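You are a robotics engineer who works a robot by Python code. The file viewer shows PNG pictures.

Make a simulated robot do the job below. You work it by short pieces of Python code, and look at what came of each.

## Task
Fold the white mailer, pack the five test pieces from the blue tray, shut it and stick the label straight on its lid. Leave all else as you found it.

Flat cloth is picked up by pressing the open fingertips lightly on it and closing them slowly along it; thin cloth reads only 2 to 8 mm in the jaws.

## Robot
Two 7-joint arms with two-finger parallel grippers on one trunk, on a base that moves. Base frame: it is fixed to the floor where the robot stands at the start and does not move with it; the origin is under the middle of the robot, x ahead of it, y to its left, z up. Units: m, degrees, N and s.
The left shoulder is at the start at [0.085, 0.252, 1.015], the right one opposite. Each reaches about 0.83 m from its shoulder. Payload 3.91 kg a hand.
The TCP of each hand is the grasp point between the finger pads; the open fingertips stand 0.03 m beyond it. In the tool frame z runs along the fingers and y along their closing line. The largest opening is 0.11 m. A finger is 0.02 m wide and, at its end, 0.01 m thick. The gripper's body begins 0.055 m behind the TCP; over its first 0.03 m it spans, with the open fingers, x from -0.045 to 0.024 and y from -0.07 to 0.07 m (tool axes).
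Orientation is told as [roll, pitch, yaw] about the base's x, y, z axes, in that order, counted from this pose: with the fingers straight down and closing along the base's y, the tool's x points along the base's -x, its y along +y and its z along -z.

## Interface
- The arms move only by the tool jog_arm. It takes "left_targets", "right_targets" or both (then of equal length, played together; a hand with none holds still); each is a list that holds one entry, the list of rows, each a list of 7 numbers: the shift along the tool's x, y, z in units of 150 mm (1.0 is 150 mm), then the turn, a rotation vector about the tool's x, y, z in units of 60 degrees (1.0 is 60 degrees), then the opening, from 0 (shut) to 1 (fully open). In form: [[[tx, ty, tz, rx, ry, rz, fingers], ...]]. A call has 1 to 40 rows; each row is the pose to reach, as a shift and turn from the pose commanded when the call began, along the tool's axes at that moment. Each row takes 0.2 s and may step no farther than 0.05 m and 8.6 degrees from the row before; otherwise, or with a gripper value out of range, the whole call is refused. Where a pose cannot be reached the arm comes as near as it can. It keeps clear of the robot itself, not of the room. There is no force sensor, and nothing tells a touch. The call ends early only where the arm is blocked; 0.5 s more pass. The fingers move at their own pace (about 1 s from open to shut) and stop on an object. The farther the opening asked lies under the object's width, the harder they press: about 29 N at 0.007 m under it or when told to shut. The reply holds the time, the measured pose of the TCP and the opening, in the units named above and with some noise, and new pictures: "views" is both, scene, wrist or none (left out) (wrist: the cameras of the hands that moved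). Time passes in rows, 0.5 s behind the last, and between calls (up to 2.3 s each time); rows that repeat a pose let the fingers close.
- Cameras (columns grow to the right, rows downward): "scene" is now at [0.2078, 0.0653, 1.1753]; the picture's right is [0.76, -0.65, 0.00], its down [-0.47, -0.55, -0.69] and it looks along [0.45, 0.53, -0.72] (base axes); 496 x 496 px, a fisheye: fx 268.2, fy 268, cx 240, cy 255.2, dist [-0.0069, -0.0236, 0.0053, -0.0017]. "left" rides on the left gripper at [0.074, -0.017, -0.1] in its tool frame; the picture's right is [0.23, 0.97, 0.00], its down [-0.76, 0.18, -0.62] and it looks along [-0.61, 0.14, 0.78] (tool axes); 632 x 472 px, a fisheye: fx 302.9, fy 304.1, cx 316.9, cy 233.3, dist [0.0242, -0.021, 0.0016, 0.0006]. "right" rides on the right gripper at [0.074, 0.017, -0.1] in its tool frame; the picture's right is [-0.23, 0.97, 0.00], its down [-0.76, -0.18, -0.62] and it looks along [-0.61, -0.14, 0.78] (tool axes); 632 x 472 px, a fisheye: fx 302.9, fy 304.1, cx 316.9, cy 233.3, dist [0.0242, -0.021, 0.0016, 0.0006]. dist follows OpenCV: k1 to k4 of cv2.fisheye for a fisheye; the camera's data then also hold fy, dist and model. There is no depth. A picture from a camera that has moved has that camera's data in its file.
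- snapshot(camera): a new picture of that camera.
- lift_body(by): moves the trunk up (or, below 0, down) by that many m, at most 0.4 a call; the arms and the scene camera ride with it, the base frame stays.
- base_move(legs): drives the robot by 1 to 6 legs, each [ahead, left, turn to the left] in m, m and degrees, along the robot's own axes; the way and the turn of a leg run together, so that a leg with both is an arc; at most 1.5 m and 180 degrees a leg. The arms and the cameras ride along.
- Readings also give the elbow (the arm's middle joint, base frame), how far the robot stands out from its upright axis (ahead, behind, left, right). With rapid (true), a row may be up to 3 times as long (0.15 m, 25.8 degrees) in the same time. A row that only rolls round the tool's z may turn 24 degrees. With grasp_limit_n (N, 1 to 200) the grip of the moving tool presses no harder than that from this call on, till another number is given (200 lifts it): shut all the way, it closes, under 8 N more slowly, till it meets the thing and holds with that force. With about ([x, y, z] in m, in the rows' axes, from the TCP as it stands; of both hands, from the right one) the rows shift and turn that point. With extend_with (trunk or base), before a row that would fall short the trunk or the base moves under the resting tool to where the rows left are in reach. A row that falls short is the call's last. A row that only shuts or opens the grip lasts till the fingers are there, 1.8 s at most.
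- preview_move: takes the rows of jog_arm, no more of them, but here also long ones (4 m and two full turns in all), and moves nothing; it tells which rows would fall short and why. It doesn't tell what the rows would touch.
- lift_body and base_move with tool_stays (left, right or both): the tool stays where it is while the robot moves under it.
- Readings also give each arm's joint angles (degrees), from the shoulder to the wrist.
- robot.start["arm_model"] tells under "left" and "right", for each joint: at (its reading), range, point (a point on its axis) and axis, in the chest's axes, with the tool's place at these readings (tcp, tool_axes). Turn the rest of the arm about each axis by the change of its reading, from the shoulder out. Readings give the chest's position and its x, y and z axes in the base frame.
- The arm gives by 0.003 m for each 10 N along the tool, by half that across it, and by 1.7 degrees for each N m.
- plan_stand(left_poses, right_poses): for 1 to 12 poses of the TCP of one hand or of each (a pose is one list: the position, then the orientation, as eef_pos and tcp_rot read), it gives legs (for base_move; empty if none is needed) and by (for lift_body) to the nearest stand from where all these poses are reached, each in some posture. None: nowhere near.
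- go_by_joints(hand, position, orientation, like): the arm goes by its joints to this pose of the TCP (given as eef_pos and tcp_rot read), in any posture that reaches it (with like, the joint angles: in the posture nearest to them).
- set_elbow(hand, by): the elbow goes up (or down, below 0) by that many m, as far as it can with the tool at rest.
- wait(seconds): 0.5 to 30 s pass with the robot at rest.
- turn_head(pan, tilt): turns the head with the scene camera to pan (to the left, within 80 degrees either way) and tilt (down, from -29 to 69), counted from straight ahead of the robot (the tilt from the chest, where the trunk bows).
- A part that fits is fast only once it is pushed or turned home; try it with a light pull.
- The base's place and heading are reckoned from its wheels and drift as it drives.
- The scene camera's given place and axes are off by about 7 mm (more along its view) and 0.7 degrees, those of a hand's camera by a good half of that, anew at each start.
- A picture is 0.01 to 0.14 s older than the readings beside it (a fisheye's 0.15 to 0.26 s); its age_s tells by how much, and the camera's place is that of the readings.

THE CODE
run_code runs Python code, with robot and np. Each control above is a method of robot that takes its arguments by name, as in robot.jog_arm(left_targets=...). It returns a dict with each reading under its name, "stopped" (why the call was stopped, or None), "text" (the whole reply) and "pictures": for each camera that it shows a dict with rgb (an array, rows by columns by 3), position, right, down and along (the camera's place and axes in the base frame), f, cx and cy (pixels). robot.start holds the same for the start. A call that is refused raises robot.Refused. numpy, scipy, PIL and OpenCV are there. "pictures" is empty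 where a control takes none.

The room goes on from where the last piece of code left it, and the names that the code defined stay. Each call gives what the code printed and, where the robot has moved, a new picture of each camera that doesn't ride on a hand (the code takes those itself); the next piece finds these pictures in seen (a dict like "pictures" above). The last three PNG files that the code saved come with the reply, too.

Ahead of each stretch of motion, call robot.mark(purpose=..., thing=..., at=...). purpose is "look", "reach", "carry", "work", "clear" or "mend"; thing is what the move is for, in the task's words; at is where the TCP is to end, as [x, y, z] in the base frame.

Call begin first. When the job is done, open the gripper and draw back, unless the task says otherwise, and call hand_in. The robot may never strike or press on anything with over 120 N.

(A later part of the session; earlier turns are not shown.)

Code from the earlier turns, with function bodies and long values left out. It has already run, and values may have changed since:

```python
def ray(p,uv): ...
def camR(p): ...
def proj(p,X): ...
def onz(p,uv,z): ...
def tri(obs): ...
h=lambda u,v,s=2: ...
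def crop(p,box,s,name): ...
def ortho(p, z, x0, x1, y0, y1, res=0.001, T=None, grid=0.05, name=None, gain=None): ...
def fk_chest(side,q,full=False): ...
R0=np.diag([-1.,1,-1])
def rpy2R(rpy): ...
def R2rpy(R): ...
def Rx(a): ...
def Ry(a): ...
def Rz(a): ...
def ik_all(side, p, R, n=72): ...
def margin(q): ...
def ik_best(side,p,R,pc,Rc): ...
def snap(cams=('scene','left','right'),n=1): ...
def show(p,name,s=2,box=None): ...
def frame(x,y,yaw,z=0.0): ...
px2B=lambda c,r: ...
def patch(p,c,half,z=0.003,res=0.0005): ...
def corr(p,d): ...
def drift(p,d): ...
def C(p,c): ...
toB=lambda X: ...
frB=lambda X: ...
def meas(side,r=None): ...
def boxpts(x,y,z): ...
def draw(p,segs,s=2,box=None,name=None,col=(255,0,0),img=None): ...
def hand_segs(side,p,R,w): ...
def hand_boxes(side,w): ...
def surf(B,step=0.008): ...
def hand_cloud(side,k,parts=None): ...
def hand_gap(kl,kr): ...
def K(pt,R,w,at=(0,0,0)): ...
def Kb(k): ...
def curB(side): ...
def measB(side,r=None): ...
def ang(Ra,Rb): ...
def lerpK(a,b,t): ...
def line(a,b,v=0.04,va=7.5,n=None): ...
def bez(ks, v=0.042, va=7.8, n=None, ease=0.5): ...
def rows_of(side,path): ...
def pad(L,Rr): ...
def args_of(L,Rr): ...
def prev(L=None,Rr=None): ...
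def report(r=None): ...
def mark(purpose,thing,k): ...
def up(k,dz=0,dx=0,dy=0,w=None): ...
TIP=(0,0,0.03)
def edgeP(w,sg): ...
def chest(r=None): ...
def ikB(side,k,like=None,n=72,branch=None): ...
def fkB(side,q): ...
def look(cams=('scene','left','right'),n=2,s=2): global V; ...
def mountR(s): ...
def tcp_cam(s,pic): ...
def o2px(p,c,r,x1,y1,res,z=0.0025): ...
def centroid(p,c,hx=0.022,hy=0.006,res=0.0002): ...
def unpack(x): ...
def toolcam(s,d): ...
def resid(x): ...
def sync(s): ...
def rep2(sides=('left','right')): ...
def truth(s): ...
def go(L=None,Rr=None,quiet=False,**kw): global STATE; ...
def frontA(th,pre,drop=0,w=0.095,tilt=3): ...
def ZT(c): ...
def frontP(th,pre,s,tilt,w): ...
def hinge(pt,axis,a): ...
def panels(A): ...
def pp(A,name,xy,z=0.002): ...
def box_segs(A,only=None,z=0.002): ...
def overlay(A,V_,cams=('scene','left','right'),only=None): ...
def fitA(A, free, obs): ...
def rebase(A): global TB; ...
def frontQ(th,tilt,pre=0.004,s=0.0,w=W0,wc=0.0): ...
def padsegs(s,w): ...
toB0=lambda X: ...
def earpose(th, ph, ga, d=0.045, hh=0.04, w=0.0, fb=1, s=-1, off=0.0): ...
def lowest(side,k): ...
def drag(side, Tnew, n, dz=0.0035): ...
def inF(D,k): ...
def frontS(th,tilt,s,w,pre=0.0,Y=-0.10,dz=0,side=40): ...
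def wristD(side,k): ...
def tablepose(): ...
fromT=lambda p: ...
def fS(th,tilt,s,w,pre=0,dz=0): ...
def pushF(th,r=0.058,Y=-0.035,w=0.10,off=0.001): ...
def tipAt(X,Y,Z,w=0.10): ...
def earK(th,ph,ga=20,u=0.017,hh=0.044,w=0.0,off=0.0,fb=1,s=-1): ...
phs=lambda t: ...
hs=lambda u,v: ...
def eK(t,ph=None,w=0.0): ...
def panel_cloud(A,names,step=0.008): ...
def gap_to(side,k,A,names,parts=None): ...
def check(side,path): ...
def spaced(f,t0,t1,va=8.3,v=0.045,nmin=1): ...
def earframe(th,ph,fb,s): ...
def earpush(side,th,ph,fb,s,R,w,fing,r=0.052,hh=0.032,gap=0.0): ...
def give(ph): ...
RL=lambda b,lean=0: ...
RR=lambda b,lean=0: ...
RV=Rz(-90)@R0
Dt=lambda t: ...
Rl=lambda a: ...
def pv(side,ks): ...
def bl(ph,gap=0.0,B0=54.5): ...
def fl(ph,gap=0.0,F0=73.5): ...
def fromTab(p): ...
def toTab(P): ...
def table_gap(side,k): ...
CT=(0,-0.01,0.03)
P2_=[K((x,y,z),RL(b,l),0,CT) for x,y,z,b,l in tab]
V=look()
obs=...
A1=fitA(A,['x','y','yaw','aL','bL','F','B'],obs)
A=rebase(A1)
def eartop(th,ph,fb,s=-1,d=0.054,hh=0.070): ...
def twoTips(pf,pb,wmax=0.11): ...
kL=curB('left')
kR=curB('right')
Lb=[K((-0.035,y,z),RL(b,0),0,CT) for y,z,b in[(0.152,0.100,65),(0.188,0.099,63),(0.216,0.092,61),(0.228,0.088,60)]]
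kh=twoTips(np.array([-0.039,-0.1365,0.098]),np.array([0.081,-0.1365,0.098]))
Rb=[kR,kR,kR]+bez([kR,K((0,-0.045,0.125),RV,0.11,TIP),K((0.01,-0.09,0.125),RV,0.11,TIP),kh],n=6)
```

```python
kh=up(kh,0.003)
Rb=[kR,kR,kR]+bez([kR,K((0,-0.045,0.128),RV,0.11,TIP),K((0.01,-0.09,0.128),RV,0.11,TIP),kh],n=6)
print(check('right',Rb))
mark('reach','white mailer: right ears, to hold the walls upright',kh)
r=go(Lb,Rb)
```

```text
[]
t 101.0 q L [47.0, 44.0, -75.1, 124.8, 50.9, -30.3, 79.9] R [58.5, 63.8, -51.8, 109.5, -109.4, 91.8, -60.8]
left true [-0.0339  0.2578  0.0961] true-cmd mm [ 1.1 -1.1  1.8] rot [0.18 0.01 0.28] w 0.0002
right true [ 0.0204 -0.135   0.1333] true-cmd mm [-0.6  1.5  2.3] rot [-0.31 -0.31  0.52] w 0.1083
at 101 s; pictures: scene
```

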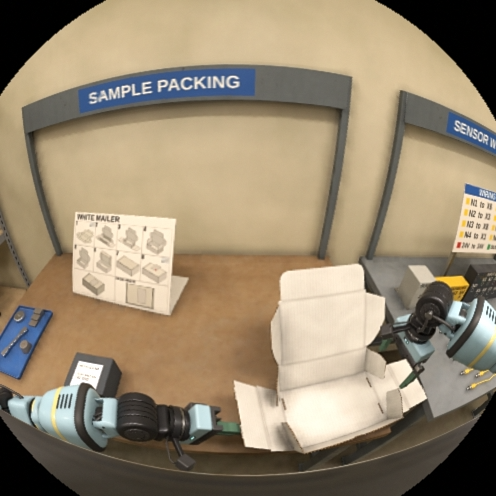

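```python
V=look(); rep2(); A.update(aL=42,bL=0,cL=0,eFL=72,eBL=72); overlay(A,V)
```

```text
left true [-0.0339  0.2578  0.0961] true-cmd mm [ 1.1 -1.1  1.8] rot [0.18 0.01 0.28] w 0.0002
right true [ 0.0204 -0.135   0.1333] true-cmd mm [-0.6  1.5  2.3] rot [-0.31 -0.31  0.52] w 0.1083
at 101 s; pictures: scene.png, left.png, right.png
```

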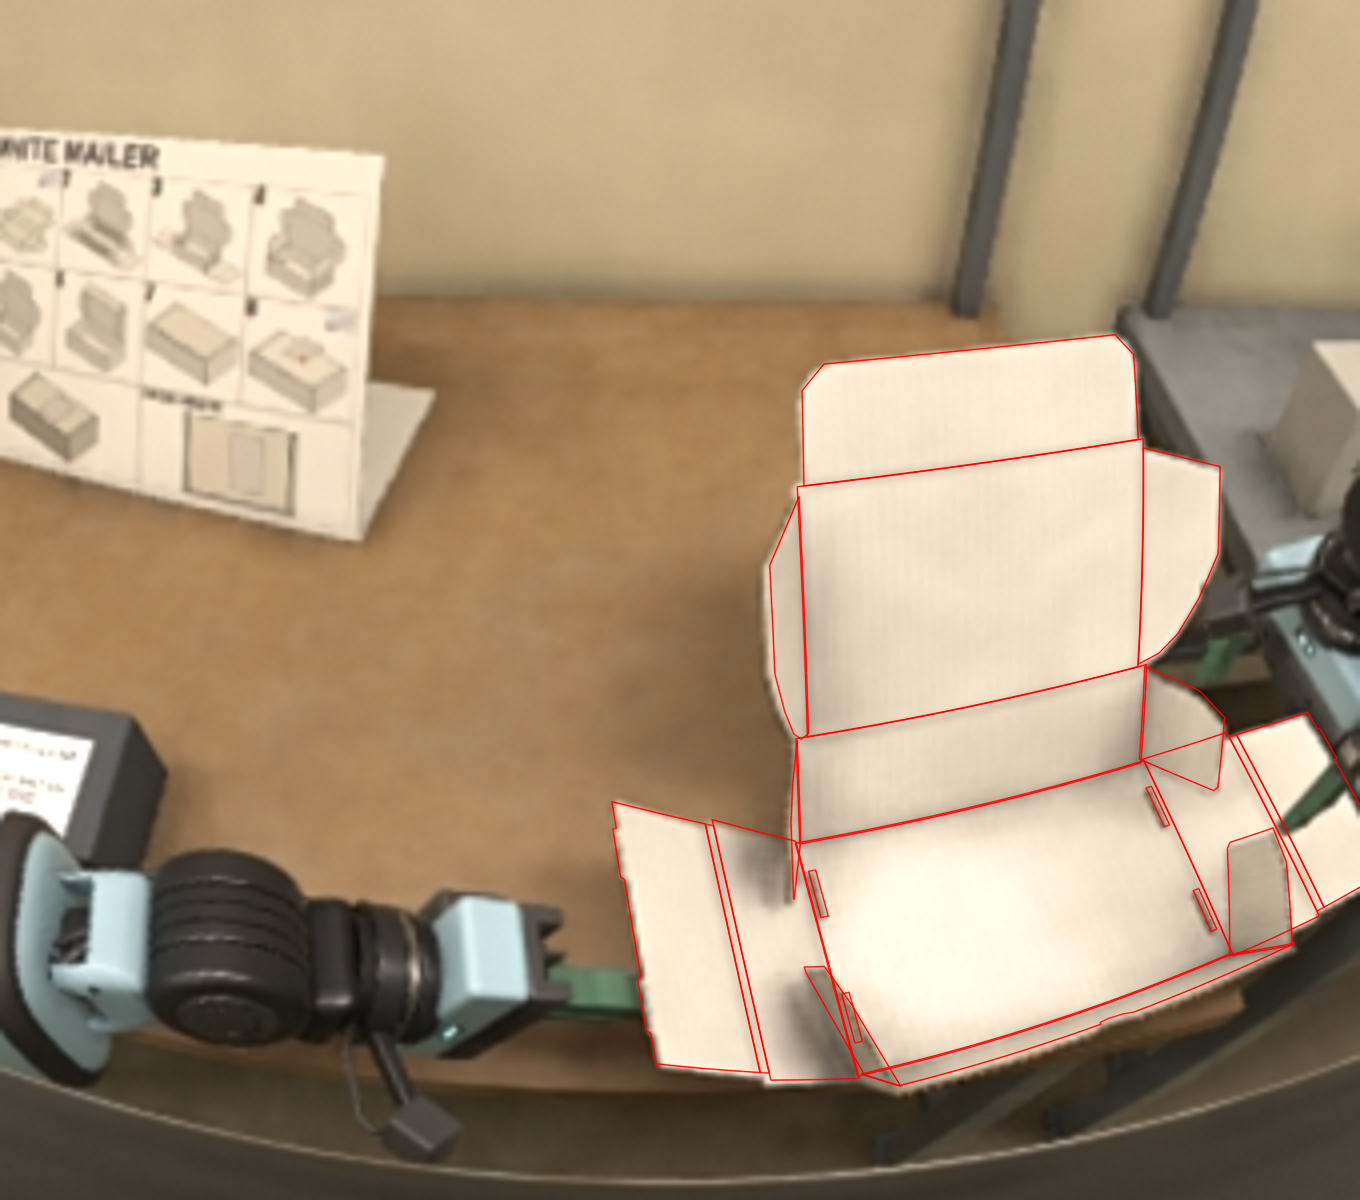

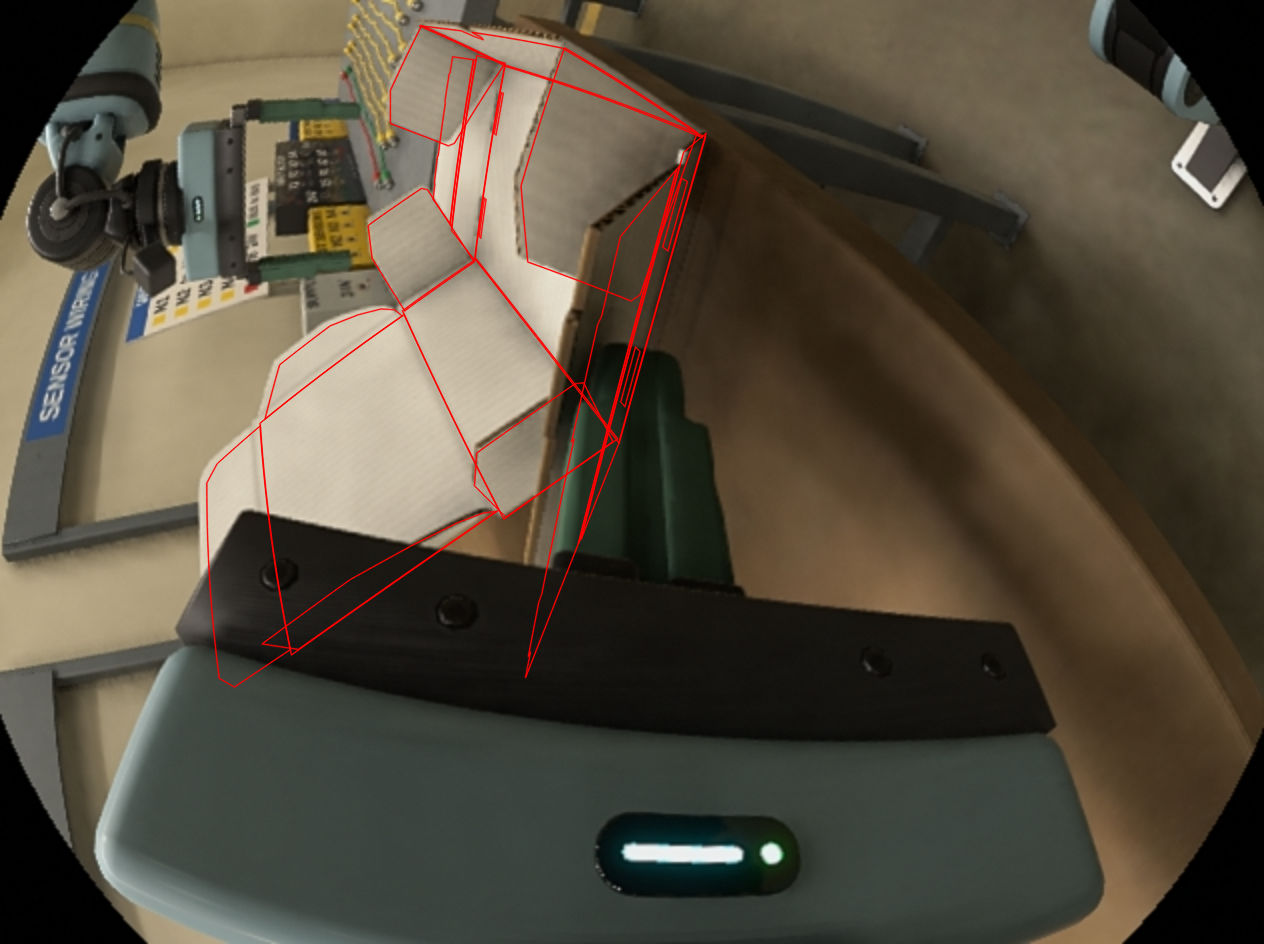

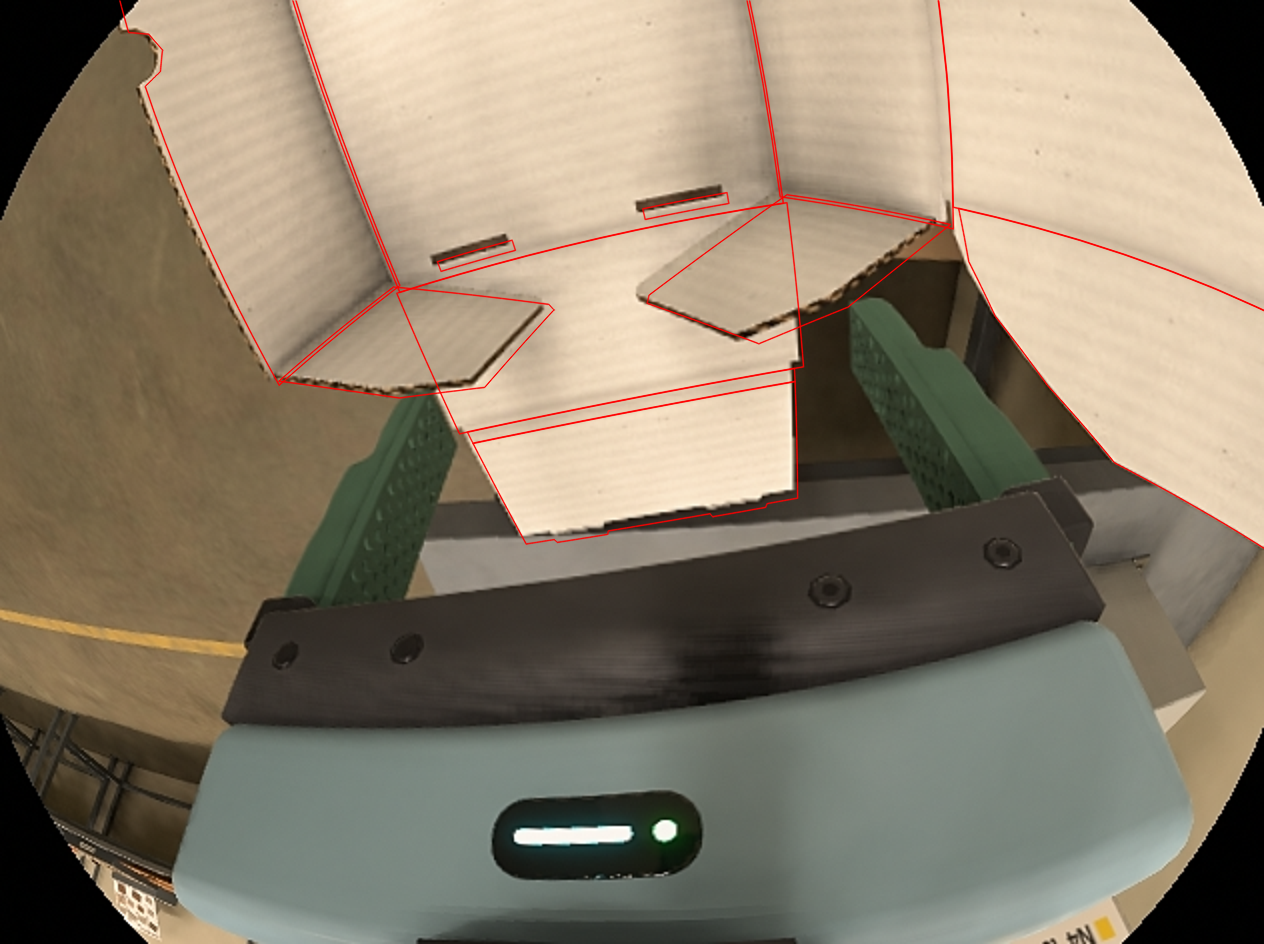

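```python
obsR=[(V['right'],'base',(-.060,-.1222),h(432,261)),(V['right'],'base',(-.0267,-.1222),h(507,238)),(V['right'],'base',(.0267,-.1222),h(636,207)),(V['right'],'base',(.060,-.1222),h(722,190)),
      (V['right'],'aR',(-.083,-.2045),h(456,430)),(V['right'],'aR',(.083,-.2045),h(800,361)),(V['right'],'cR',(-.0757,-.284),h(523,536)),(V['right'],'cR',(.0757,-.284),h(795,491)),
      (V['right'],'F',(-.1567,-.1253,0.001),h(272,378)),(V['right'],'F',(-.1567,-.0105,0.001),h(141,88)),(V['right'],'B',(.1555,-.1253,0.001),h(937,220)),
      (V['right'],'eFR',(-.139,-.2032,0.001),h(473,382)),(V['right'],'eFR',(-.086,-.2032,0.001),h(543,307)),
      (V['right'],'eBR',(.139,-.2032,0.001),h(739,336)),(V['right'],'eBR',(.086,-.2032,0.001),h(638,296)),
      (V['right'],'eFR',(-.1515,-.179,0.001),h(392,390)),(V['right'],'eBR',(.1515,-.179,0.001),h(832,299))]
AR=fitA(A,['x','y','yaw','F','B','eFR','eBR'],obsR)
obsL=[(V['left'],'aL',(-.083,.128,0.0),h(703,137)),(V['left'],'cL',(-.0757,.284,0.001),h(594,228)),(V['left'],'aL',(-.083,.2045,0.001),h(683,150)),(V['left'],'F',(-.1567,.1253,0.001),h(561,40)),(V['left'],'F',(-.1567,-.1253,0.001),h(419,24)),
      (V['scene'],'cL',(-.0757,.284),hs(656,1066)),(V['scene'],'cL',(.0757,.284),hs(613,801)),(V['scene'],'aL',(-.083,.2045),hs(765,1085)),(V['scene'],'aL',(.083,.2045),hs(710,824))]
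AL=fitA(A,['x','y','aL','bL','F'],obsL)
overlay(AR,V,cams=('scene','right')); overlay(AL,V,cams=('left',))
```

```text
{'x': -0.0024, 'y': 0.0031, 'yaw': 0.3186, 'F': 70.1378, 'B': 56.2538, 'eFR': 77.3233, 'eBR': 78.8398} res [ 0.3  0.1 -0.   0.5  0.6 -0.2 -0.2 -0.1 -0.7 -0.3 -0.1 -0.5 -0.2  2.2  0.2  1.  -1.1  1.1 -2.4 -1.6  2.3 -1.1  0.9  0.4  2.8 -2.1  0.6  0.5 -2.6 -0.3 -1.1
  1.9 -0.4  0.8]
{'x': 0.0, 'y': -0.0013, 'aL': 41.9608, 'bL': 3.8114, 'F': 69.5895} res [ 2.7 -1.7  0.9 -0.1  0.5  0.9  1.1  1.2  0.5 -0.6  2.6 -1.5  1.9 -1.   1.9 -1.5  1.  -1.3]
at 101 s; pictures: scene.png, right.png, left.png
```

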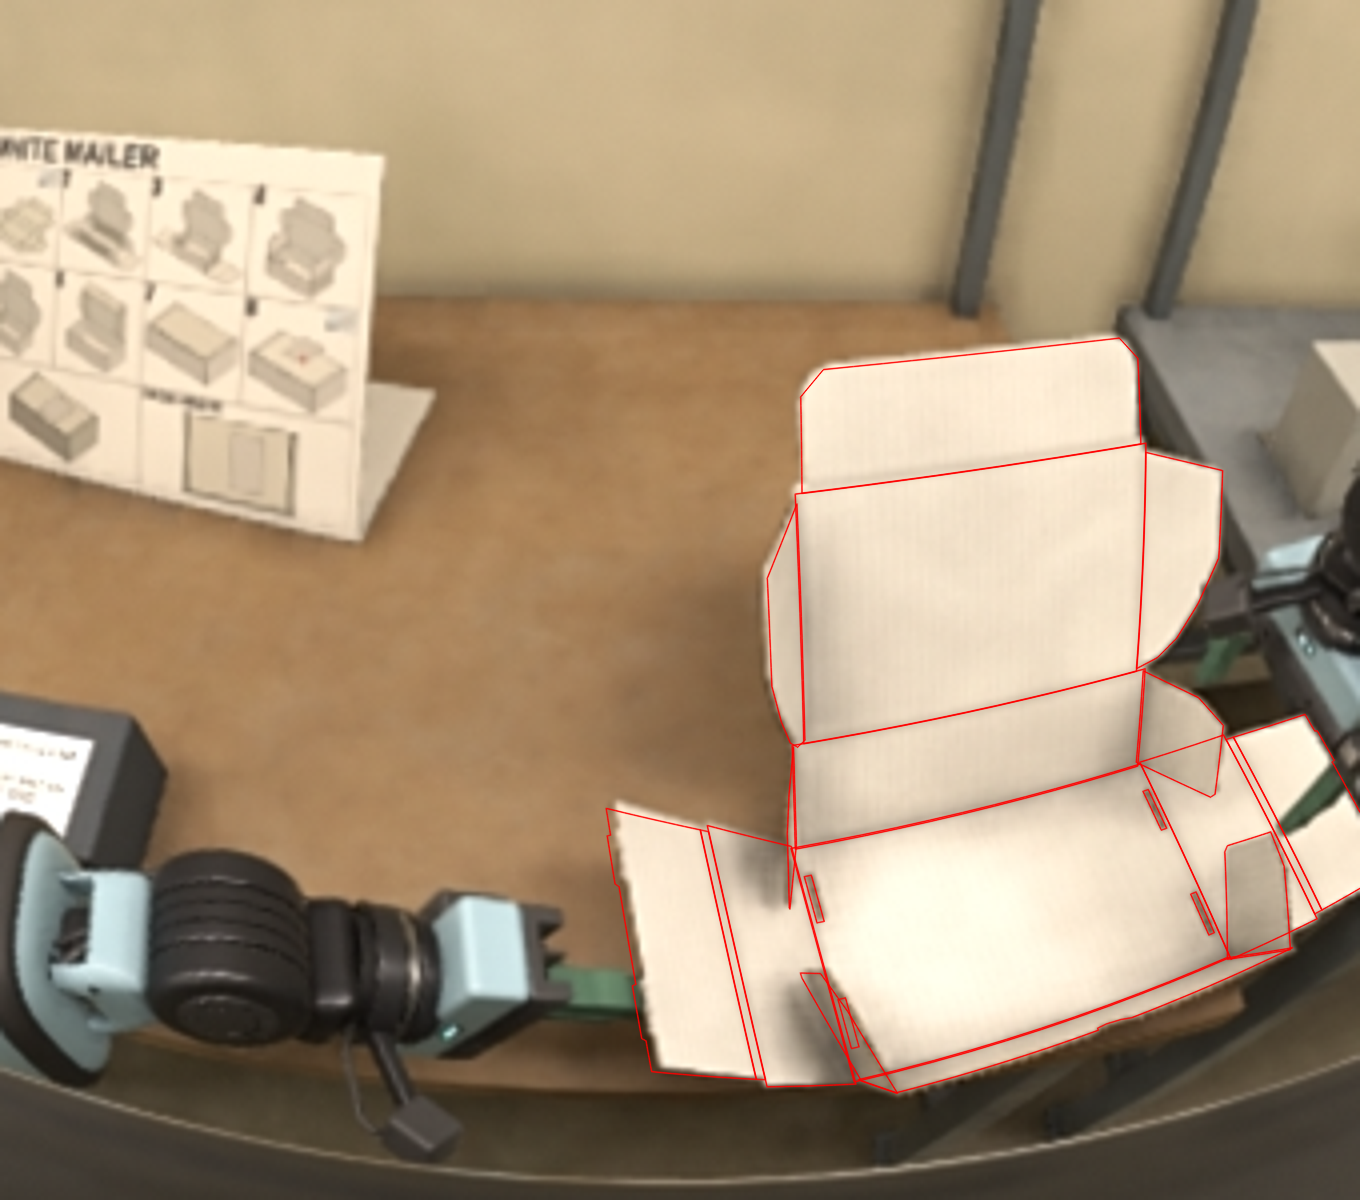

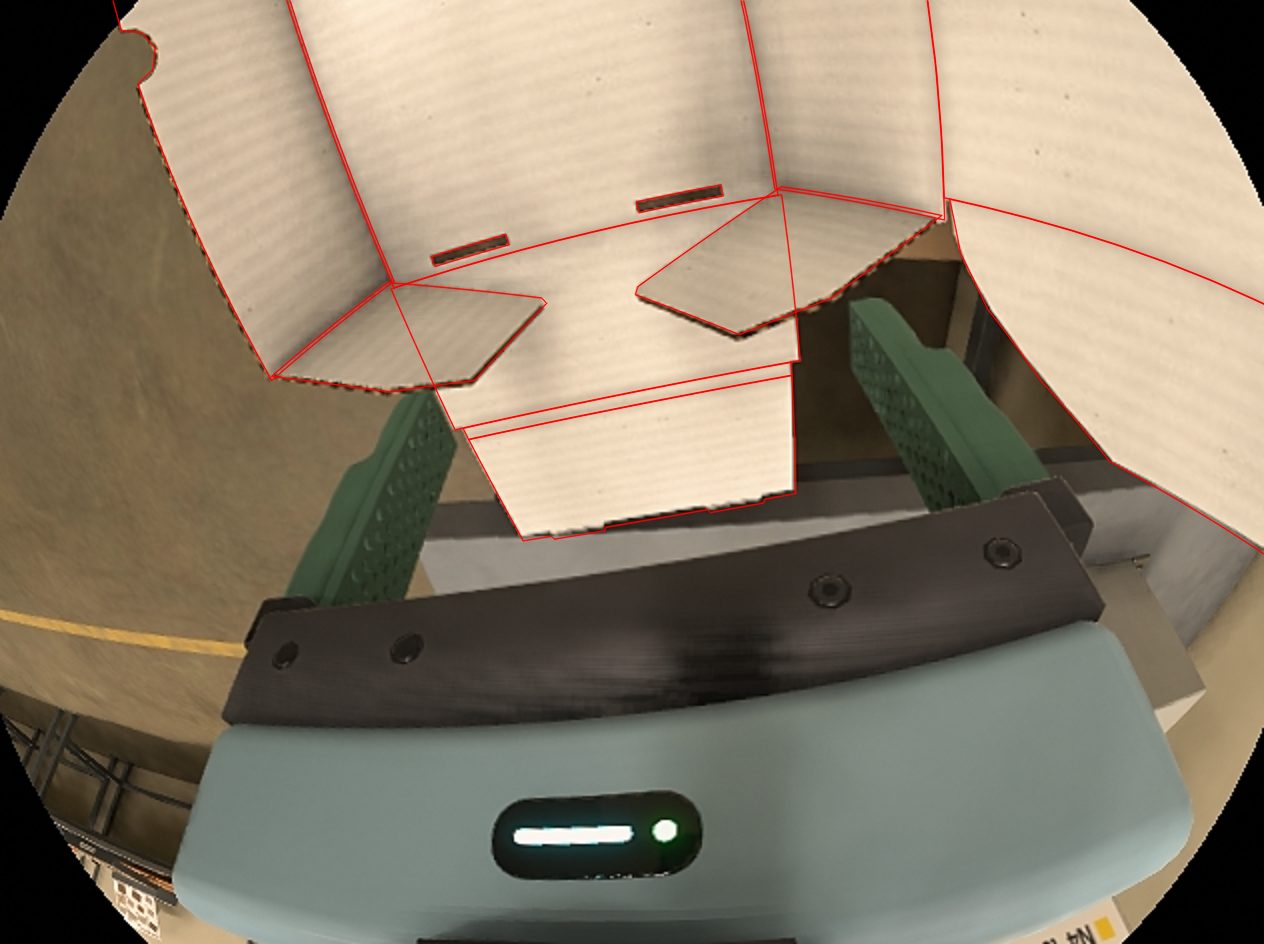

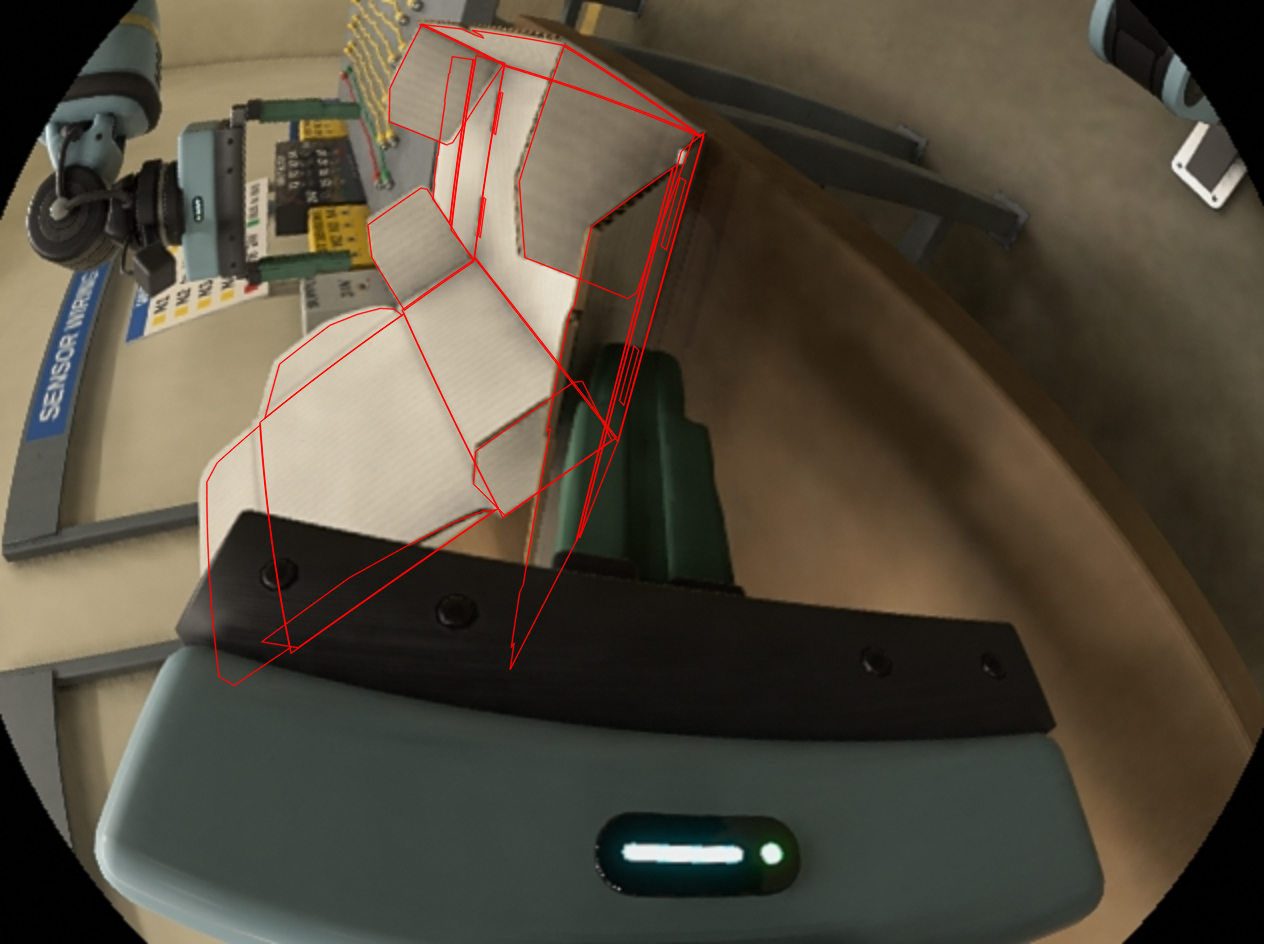

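```python
sync('right'); DR=frame(AR['x'],AR['y'],AR['yaw'])
def Rk(F,B,Y,pre=0.002,zf=None):
    pb=eartop(B,85,1)+[0.002,0,-pre]; pf=eartop(F,85,-1)+[-0.003,0,-pre]; pb[1]=pf[1]=Y
    if zf is not None: pf=np.array([pb[0]-0.12,Y,zf])
    return inF(DR,twoTips(pf,pb))
R1=[Rk(70,56.3,-0.136,pre=-0.003,zf=0.0916),Rk(70,56.3,-0.136,zf=0.087),Rk(70,62,-0.134,zf=0.0865),Rk(70,67.5,-0.132),Rk(78,68,-0.128,0.0025),Rk(86,68,-0.1245,0.003)]
for k in R1: print(np.round(k[0],4),np.round(k[1][:,1],3),round(k[2],4))
print(check('right',R1)); 
mark('work','white mailer: front and back walls held upright by their ears',R1[-1])
r=go(None,R1)
```

```text
[ 0.0158 -0.1328  0.1218] [1.    0.006 0.004] 0.11
[ 0.0159 -0.1328  0.117 ] [1.    0.006 0.001] 0.11
[ 0.0073 -0.1308  0.1163] [ 1.     0.006 -0.004] 0.11
[-0.0006 -0.1289  0.1137] [1.    0.006 0.009] 0.1085
[ 0.0035 -0.1248  0.1108] [0.999 0.006 0.051] 0.0964
[ 0.0068 -0.1213  0.1071] [0.993 0.006 0.119] 0.0863
[]
t 102.6 q L [47.0, 43.9, -75.2, 124.7, 51.0, -30.2, 79.8] R [52.6, 66.8, -52.1, 115.4, -115.1, 82.2, -56.4]
left true [-0.0343  0.2582  0.0957] true-cmd mm [ 0.7 -0.8  1.4] rot [0.14 0.08 0.29] w 0.0002
right true [ 0.0104 -0.1225  0.1107] true-cmd mm [ 3.6 -1.2  3.6] rot [-0.2   0.1  -0.18] w 0.0855
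at 103 s; pictures: scene
```

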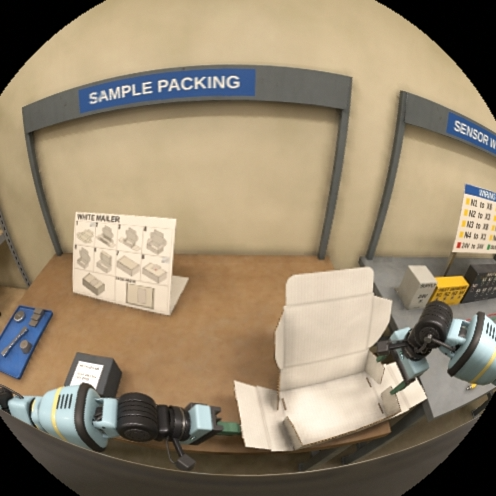

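```python
V=look(); rep2(); AR.update(F=86,B=68,eFR=90,eBR=90,aL=42,bL=4); AL.update(F=86,B=68,eFR=90,eBR=90); overlay(AR,V,cams=('right',)); overlay(AL,V,cams=('scene','left'))
```

```text
left true [-0.0343  0.2582  0.0957] true-cmd mm [ 0.7 -0.8  1.4] rot [0.14 0.08 0.29] w 0.0002
right true [ 0.0104 -0.1225  0.1107] true-cmd mm [ 3.6 -1.2  3.6] rot [-0.2   0.1  -0.18] w 0.0855
at 103 s; pictures: right.png, scene.png, left.png
```

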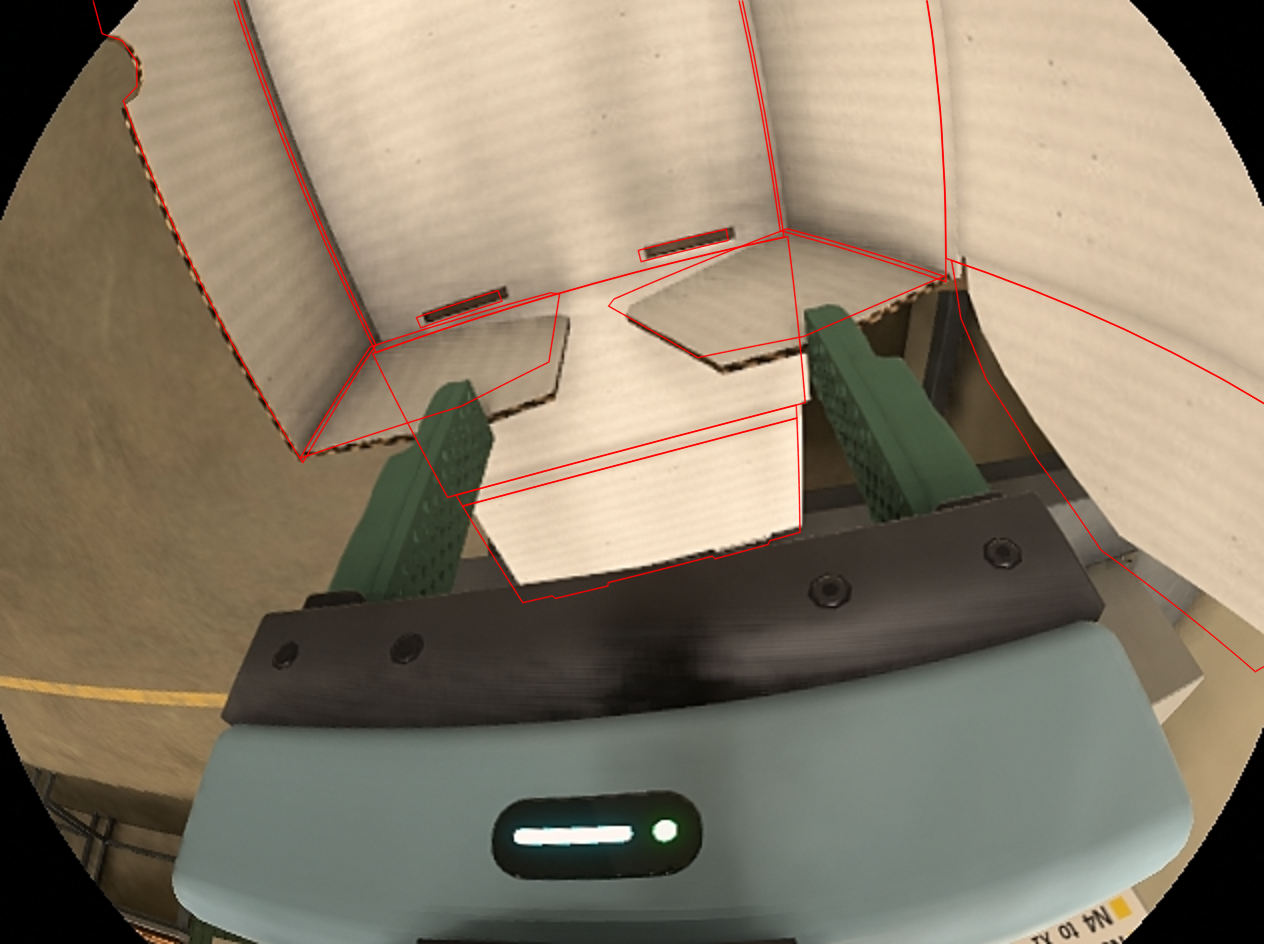

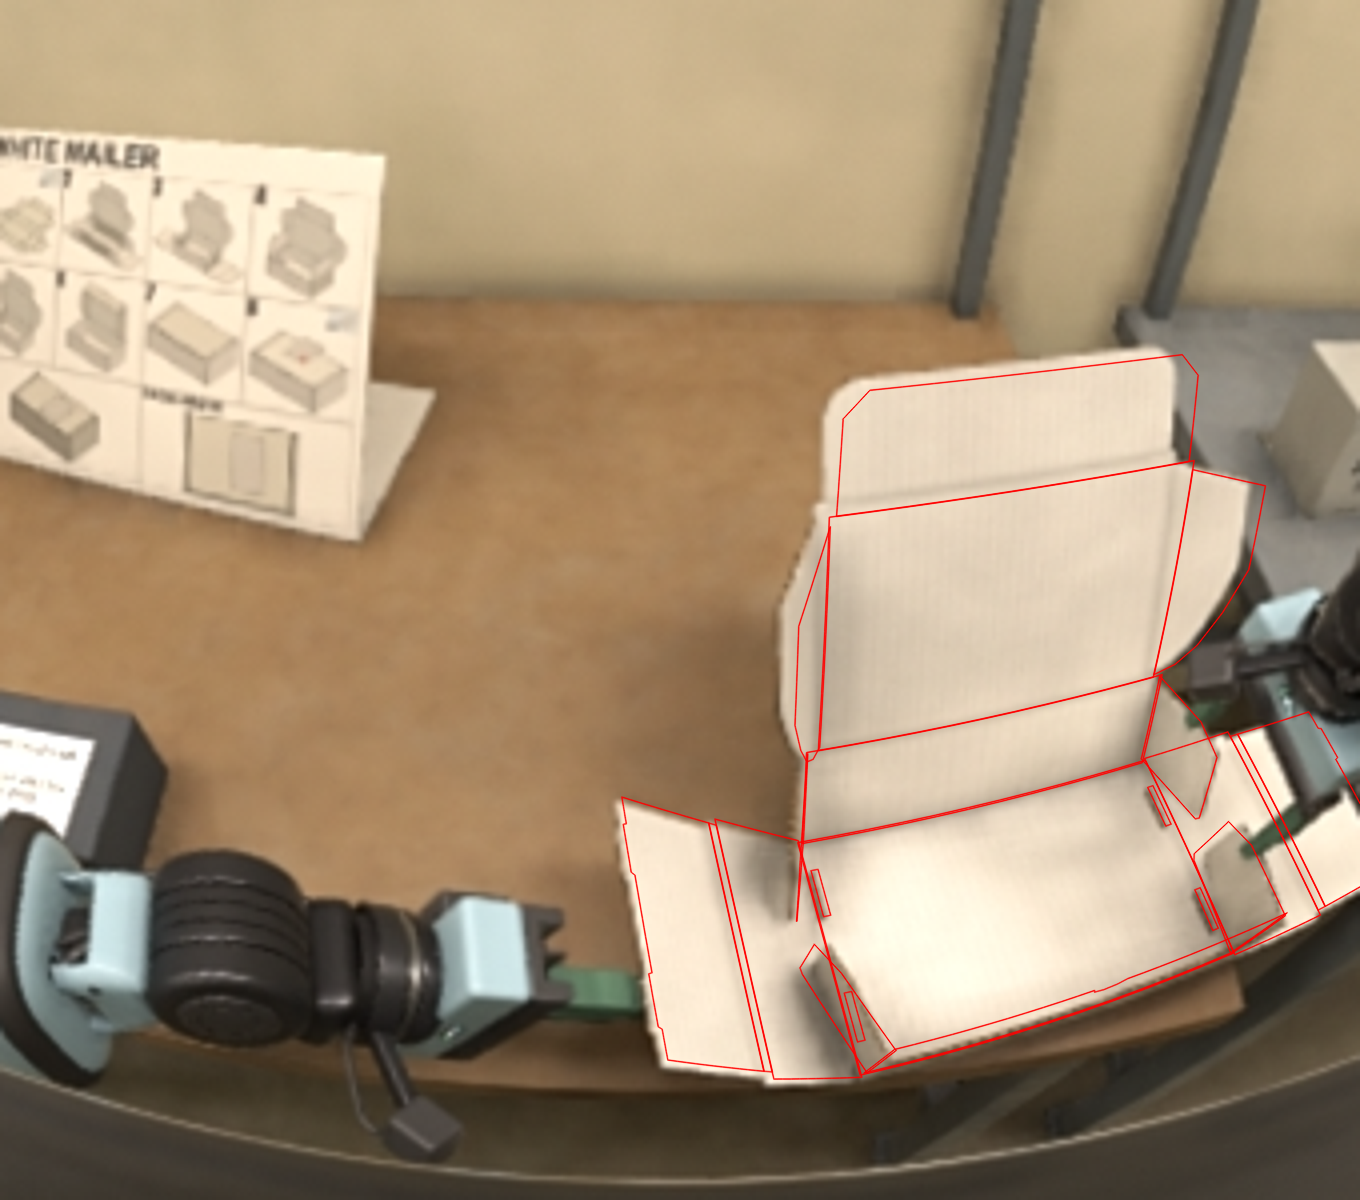

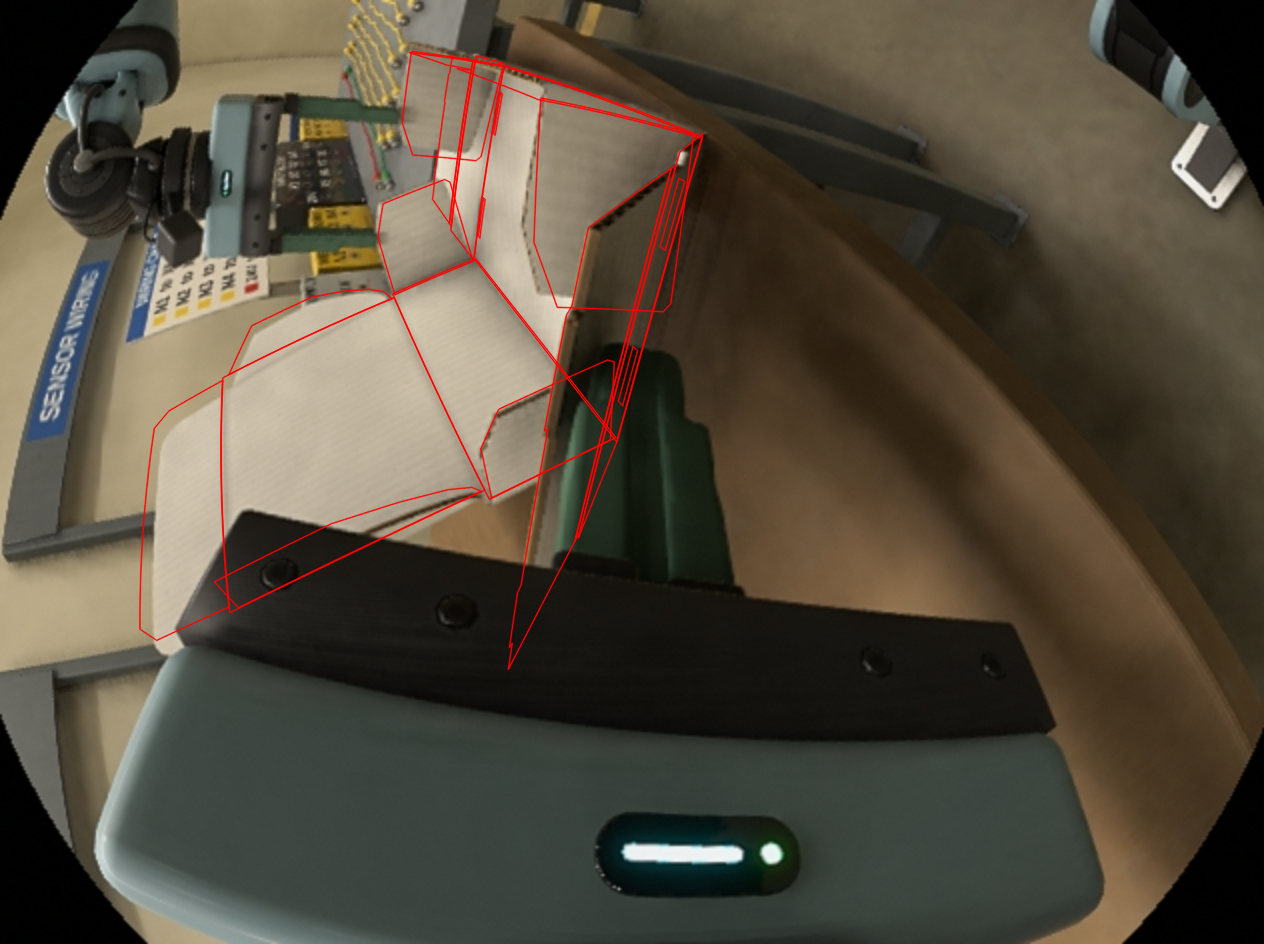

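```python
obsR=[(V['right'],'base',(-.060,-.1222),h(423,318)),(V['right'],'base',(-.0267,-.1222),h(507,292)),(V['right'],'base',(.0267,-.1222),h(645,254)),(V['right'],'base',(.060,-.1222),h(733,233)),
      (V['right'],'aR',(.083,-.2045),h(810,400)),(V['right'],'cR',(-.0757,-.284),h(519,586)),(V['right'],'cR',(.0757,-.284),h(801,527)),
      (V['right'],'F',(-.1567,-.1253,0.001),h(298,456)),(V['right'],'F',(-.1567,-.0105,0.001),h(124,106)),(V['right'],'B',(.1555,-.1253,0.001),h(951,278)),
      (V['right'],'eFR',(-.139,-.2032,0.001),h(554,397)),(V['right'],'eFR',(-.086,-.2032,0.001),h(569,318)),
      (V['right'],'eBR',(.139,-.2032,0.001),h(724,370)),(V['right'],'eBR',(.086,-.2032,0.001),h(628,319))]
AR=fitA(AR,['x','y','yaw','F','B','eFR','eBR','aR'],obsR); overlay(AR,V,cams=('right',))
DR=frame(AR['x'],AR['y'],AR['yaw']); kt=truth('right')
for nm,th,ph,fb,sg in(('front',AR['F'],AR['eFR'],-1,-1),('back',AR['B'],AR['eBR'],1,1)):
    P=DR[:3,:3]@eartop(th,ph,fb)+DR[:3,3]; print(nm,np.round(P,4),'in tool',np.round(kt[1].T@(P-kt[0])-[0,sg*(kt[2]/2+0.005),0.03],4))
show(V['right'],'z.png',6,(170,130,460,250))
```

```text
{'x': 0.0013, 'y': 0.0031, 'yaw': -0.1547, 'F': 83.1457, 'B': 65.8968, 'eFR': 83.7753, 'eBR': 87.1635, 'aR': -2.3939} res [ 0.5  0.5 -0.4  0.4  0.7  0.2  0.5  0.5 -1.7 -0.6  2.7  2.9 -1.4 -1.7 -0.9  2.7 -1.9 -2.9  2.3 -0.1  0.5 -0.1  1.2 -0.2  0.3  1.2 -3.  -0.6]
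front [-0.0356 -0.128   0.0769] in tool [-0.0052 -0.0019 -0.0018]
back [ 0.0618 -0.1251  0.0869] in tool [-0.0026  0.0005 -0.0004]
at 103 s; pictures: right.png, z.png
```

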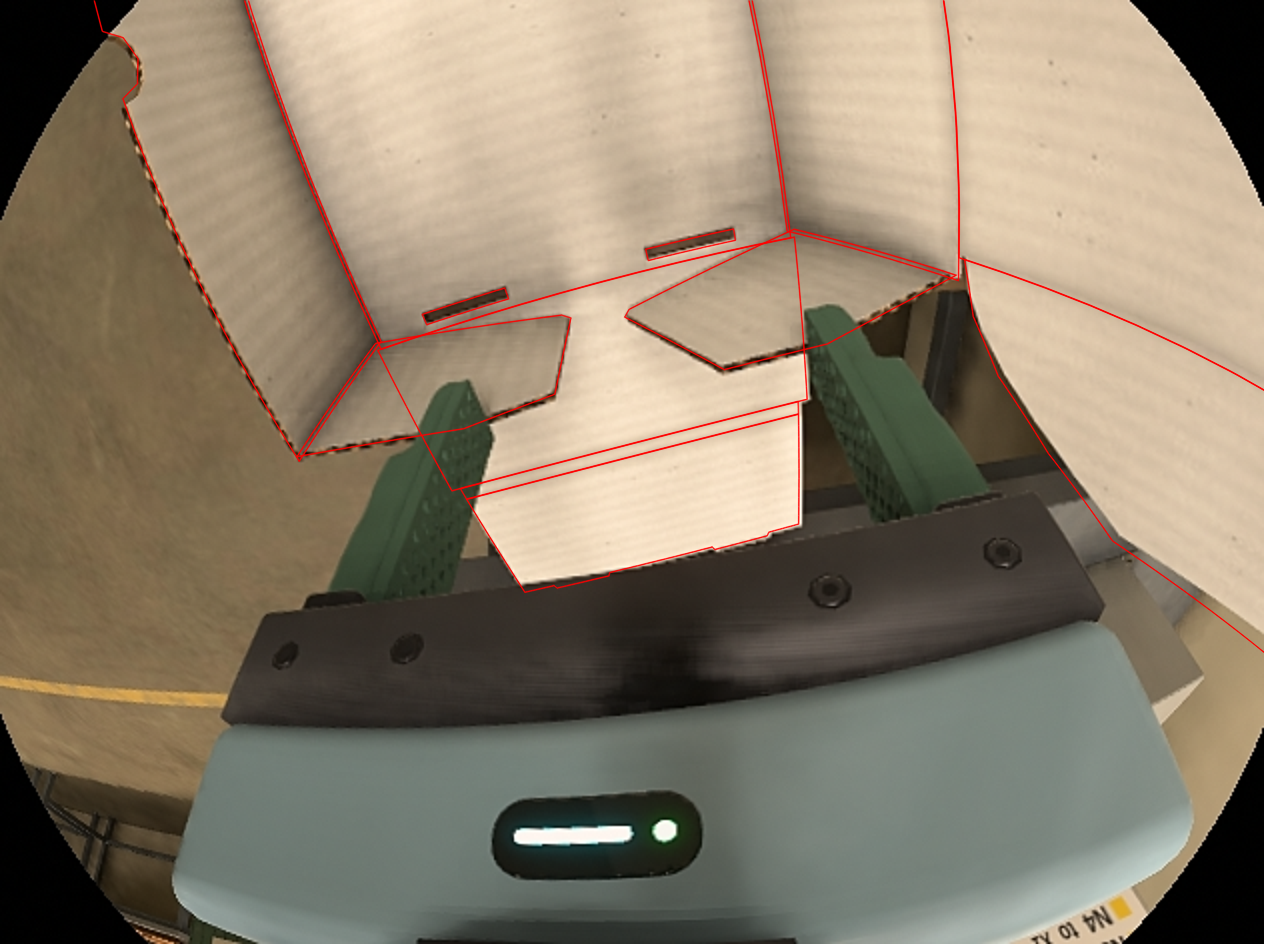

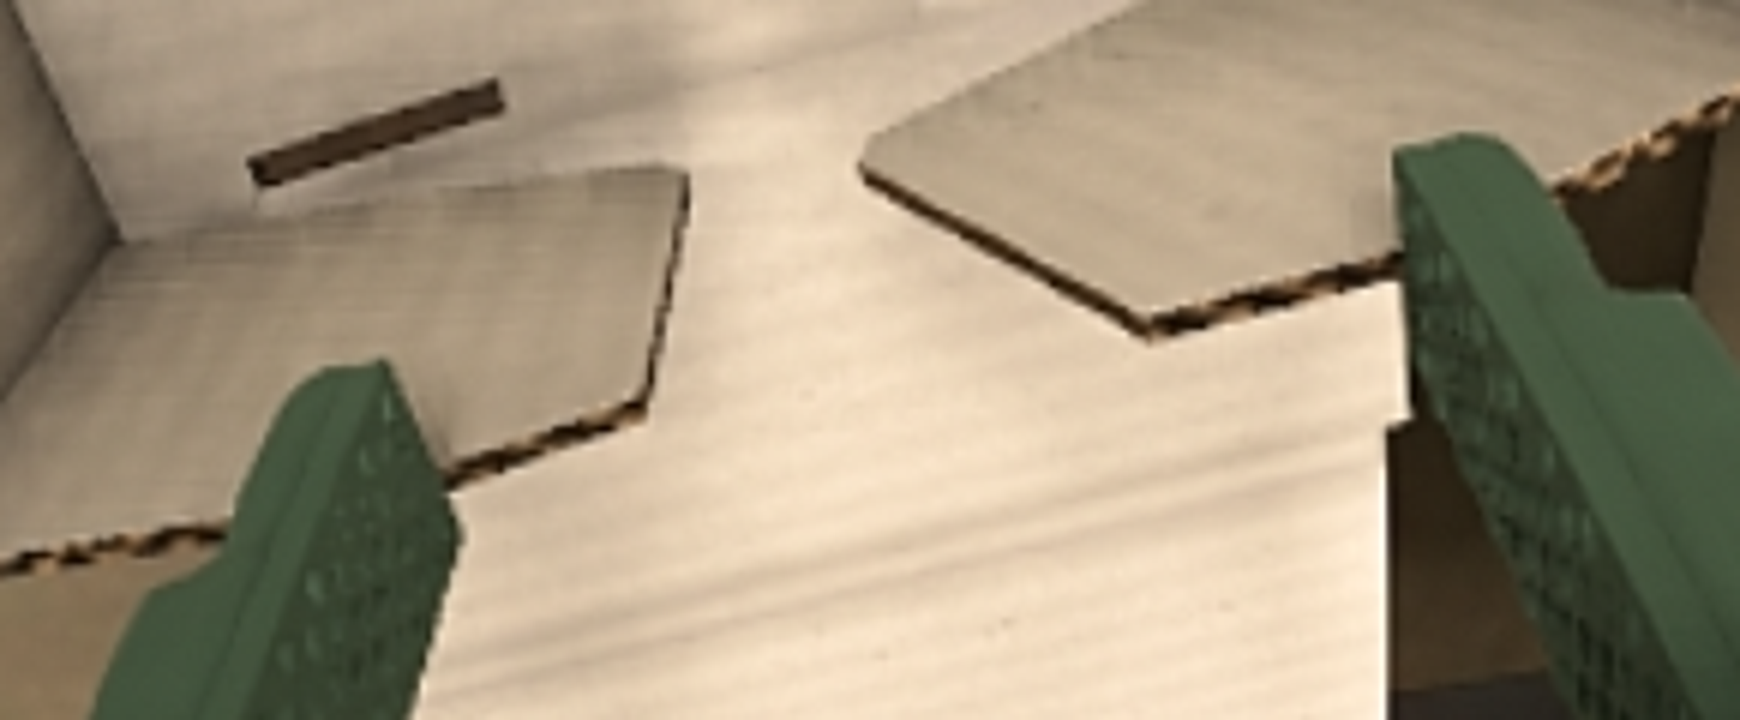

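```python
def flap2d(a,psi):
    u=lambda t:np.array([np.cos(np.radians(t)),np.sin(np.radians(t))])
    Pa=np.array([0.128,0.001]); Pb=Pa+0.0765*u(a); Pc=Pb+0.007*u((a+psi)/2); return Pa,Pb,Pc,u(a),u(psi),u(a-90),u(psi-90)
def VK(a,psi,beta,w=None,ri=0.052,X=-0.033,s=1,clr=0.0,Rbase=None):
    Pa,Pb,Pc,ua,up_,na,ni=flap2d(a,psi); b=np.radians(beta)
    ax=np.array([-np.sin(b),-np.cos(b)]); ey=np.array([np.cos(b),-np.sin(b)])   # tool axis, and from inner to outer finger
    Pi=Pc+ri*up_+0.001*ni
    pad=Pi if ey@ni<=0 else Pi+ey*0.008   # pad-side edge of the inner fingertip
    if w is None:
        w1=(0.001+clr-(pad-Pa)@na)/(ey@na); w2=(Pb+0.001*na-pad)@ey+clr
        w=max(w1,w2)
    c=pad+ey*w/2; R=Rx(-s*beta)@(R0 if Rbase is None else Rbase)
    return K((X,s*c[0],c[1]),R,w,TIP)
sync('left'); DL=frame(0,-0.001,0)
C1=[VK(50,60,61,0.012),VK(60,78,62,0.03),VK(70,97,61,0.048),VK(79,115,59,0.062),VK(85,131,55,0.07),VK(88,143,51,None,clr=0.001)]
C2=[VK(89,163,43,clr=0.0005),VK(90,182,35),VK(90,203,27),VK(90,225,19),VK(90,245,11),VK(90,260,4),VK(90,270,0)]
for k in C1+C2:
    print(np.round(k[0]+k[1]@np.array([0,-k[2]/2,0.03]),4),np.round(k[0]+k[1]@np.array([0,k[2]/2,0.03]),4),round(k[2],4),lowest('left',k)['body'])
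C1=[inF(DL,k) for k in C1]; C2=[inF(DL,k) for k in C2]
print(check('left',C1+C2)); prev(C1+C2,None)
A3=dict(A); A3.update(B=88,F=88); print([round(gap_to('left',k,A3,['dL','lid','F','B']),3) for k in C1+C2])
```

```text
[-0.033   0.2119  0.1029] [-0.033   0.2178  0.0924] 0.012 0.078
[-0.033   0.1843  0.1174] [-0.033   0.1984  0.0909] 0.03 0.082
[-0.033   0.1535  0.1246] [-0.033   0.1768  0.0826] 0.048 0.084
[-0.033   0.1248  0.1237] [-0.033   0.1567  0.0706] 0.062 0.081
[-0.033   0.0991  0.1238] [-0.033   0.1393  0.0664] 0.07 0.087
[-0.033   0.0867  0.1159] [-0.033   0.1321  0.0599] 0.072 0.087
[-0.033   0.0758  0.0993] [-0.033   0.1303  0.0484] 0.0746 0.088
[-0.033   0.071   0.0815] [-0.033   0.129   0.0409] 0.0709 0.091
[-0.033   0.0739  0.062 ] [-0.033   0.129   0.0339] 0.0618 0.092
[-0.033   0.0841  0.0441] [-0.033   0.129   0.0286] 0.0475 0.094
[-0.033   0.0983  0.0323] [-0.033   0.129   0.0263] 0.0313 0.099
[-0.033   0.111   0.0271] [-0.033   0.129   0.0258] 0.018 0.106
[-0.033   0.12    0.0255] [-0.033   0.129   0.0255] 0.009 0.111
[]
rows 13 min hand gap 0.098 at 12
every row is in reach
[0.082, 0.06, 0.051, 0.03, 0.016, 0.016, 0.016, 0.015, 0.015, 0.016, 0.017, 0.016, 0.016]
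at 103 s; pictures: scene
```

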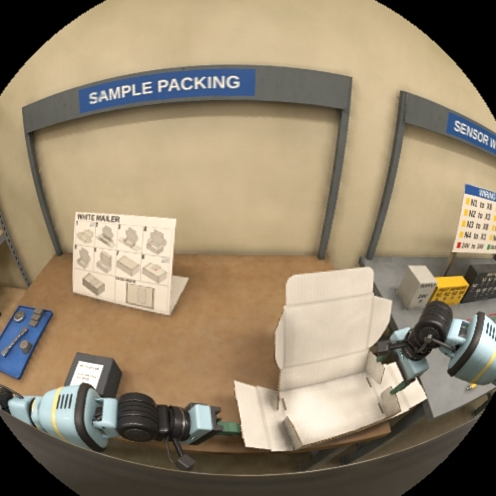

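```python
mark('work','white mailer: left side wall',C2[-1])
r=go(C1,None)
```

```text
t 104.5 q L [52.2, 18.0, -74.3, 113.3, 40.8, -52.5, 91.6] R [52.5, 67.0, -52.0, 115.7, -114.9, 82.1, -56.3]
left true [-0.0318  0.1319  0.108 ] true-cmd mm [1.2 0.2 1.2] rot [-0.13 -0.33  0.04] w 0.072
right true [ 0.01   -0.1228  0.1112] true-cmd mm [ 3.2 -1.5  4.1] rot [-0.1   0.04 -0.2 ] w 0.0854
at 104 s; pictures: scene
```

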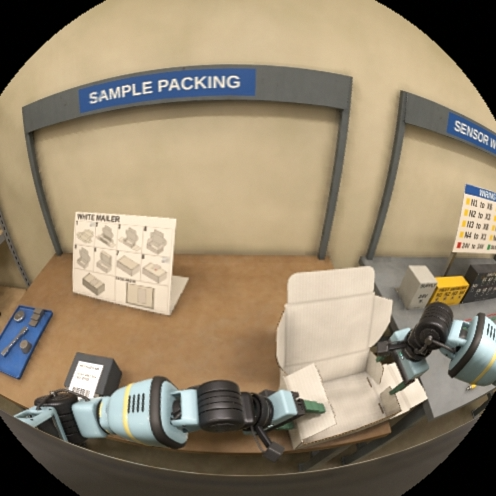

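```python
V=look(); rep2(); AL.update(F=83,B=66,aL=88,bL=27,cL=28,eFL=89,eBL=90); AR.update(aL=88,bL=27,cL=28,eFL=89,eBL=90); overlay(AR,V,cams=('right',)); overlay(AL,V,cams=('scene','left'))
```

```text
left true [-0.0318  0.1319  0.108 ] true-cmd mm [1.2 0.2 1.2] rot [-0.13 -0.33  0.04] w 0.072
right true [ 0.01   -0.1228  0.1112] true-cmd mm [ 3.2 -1.5  4.1] rot [-0.1   0.04 -0.2 ] w 0.0854
at 104 s; pictures: right.png, scene.png, left.png
```

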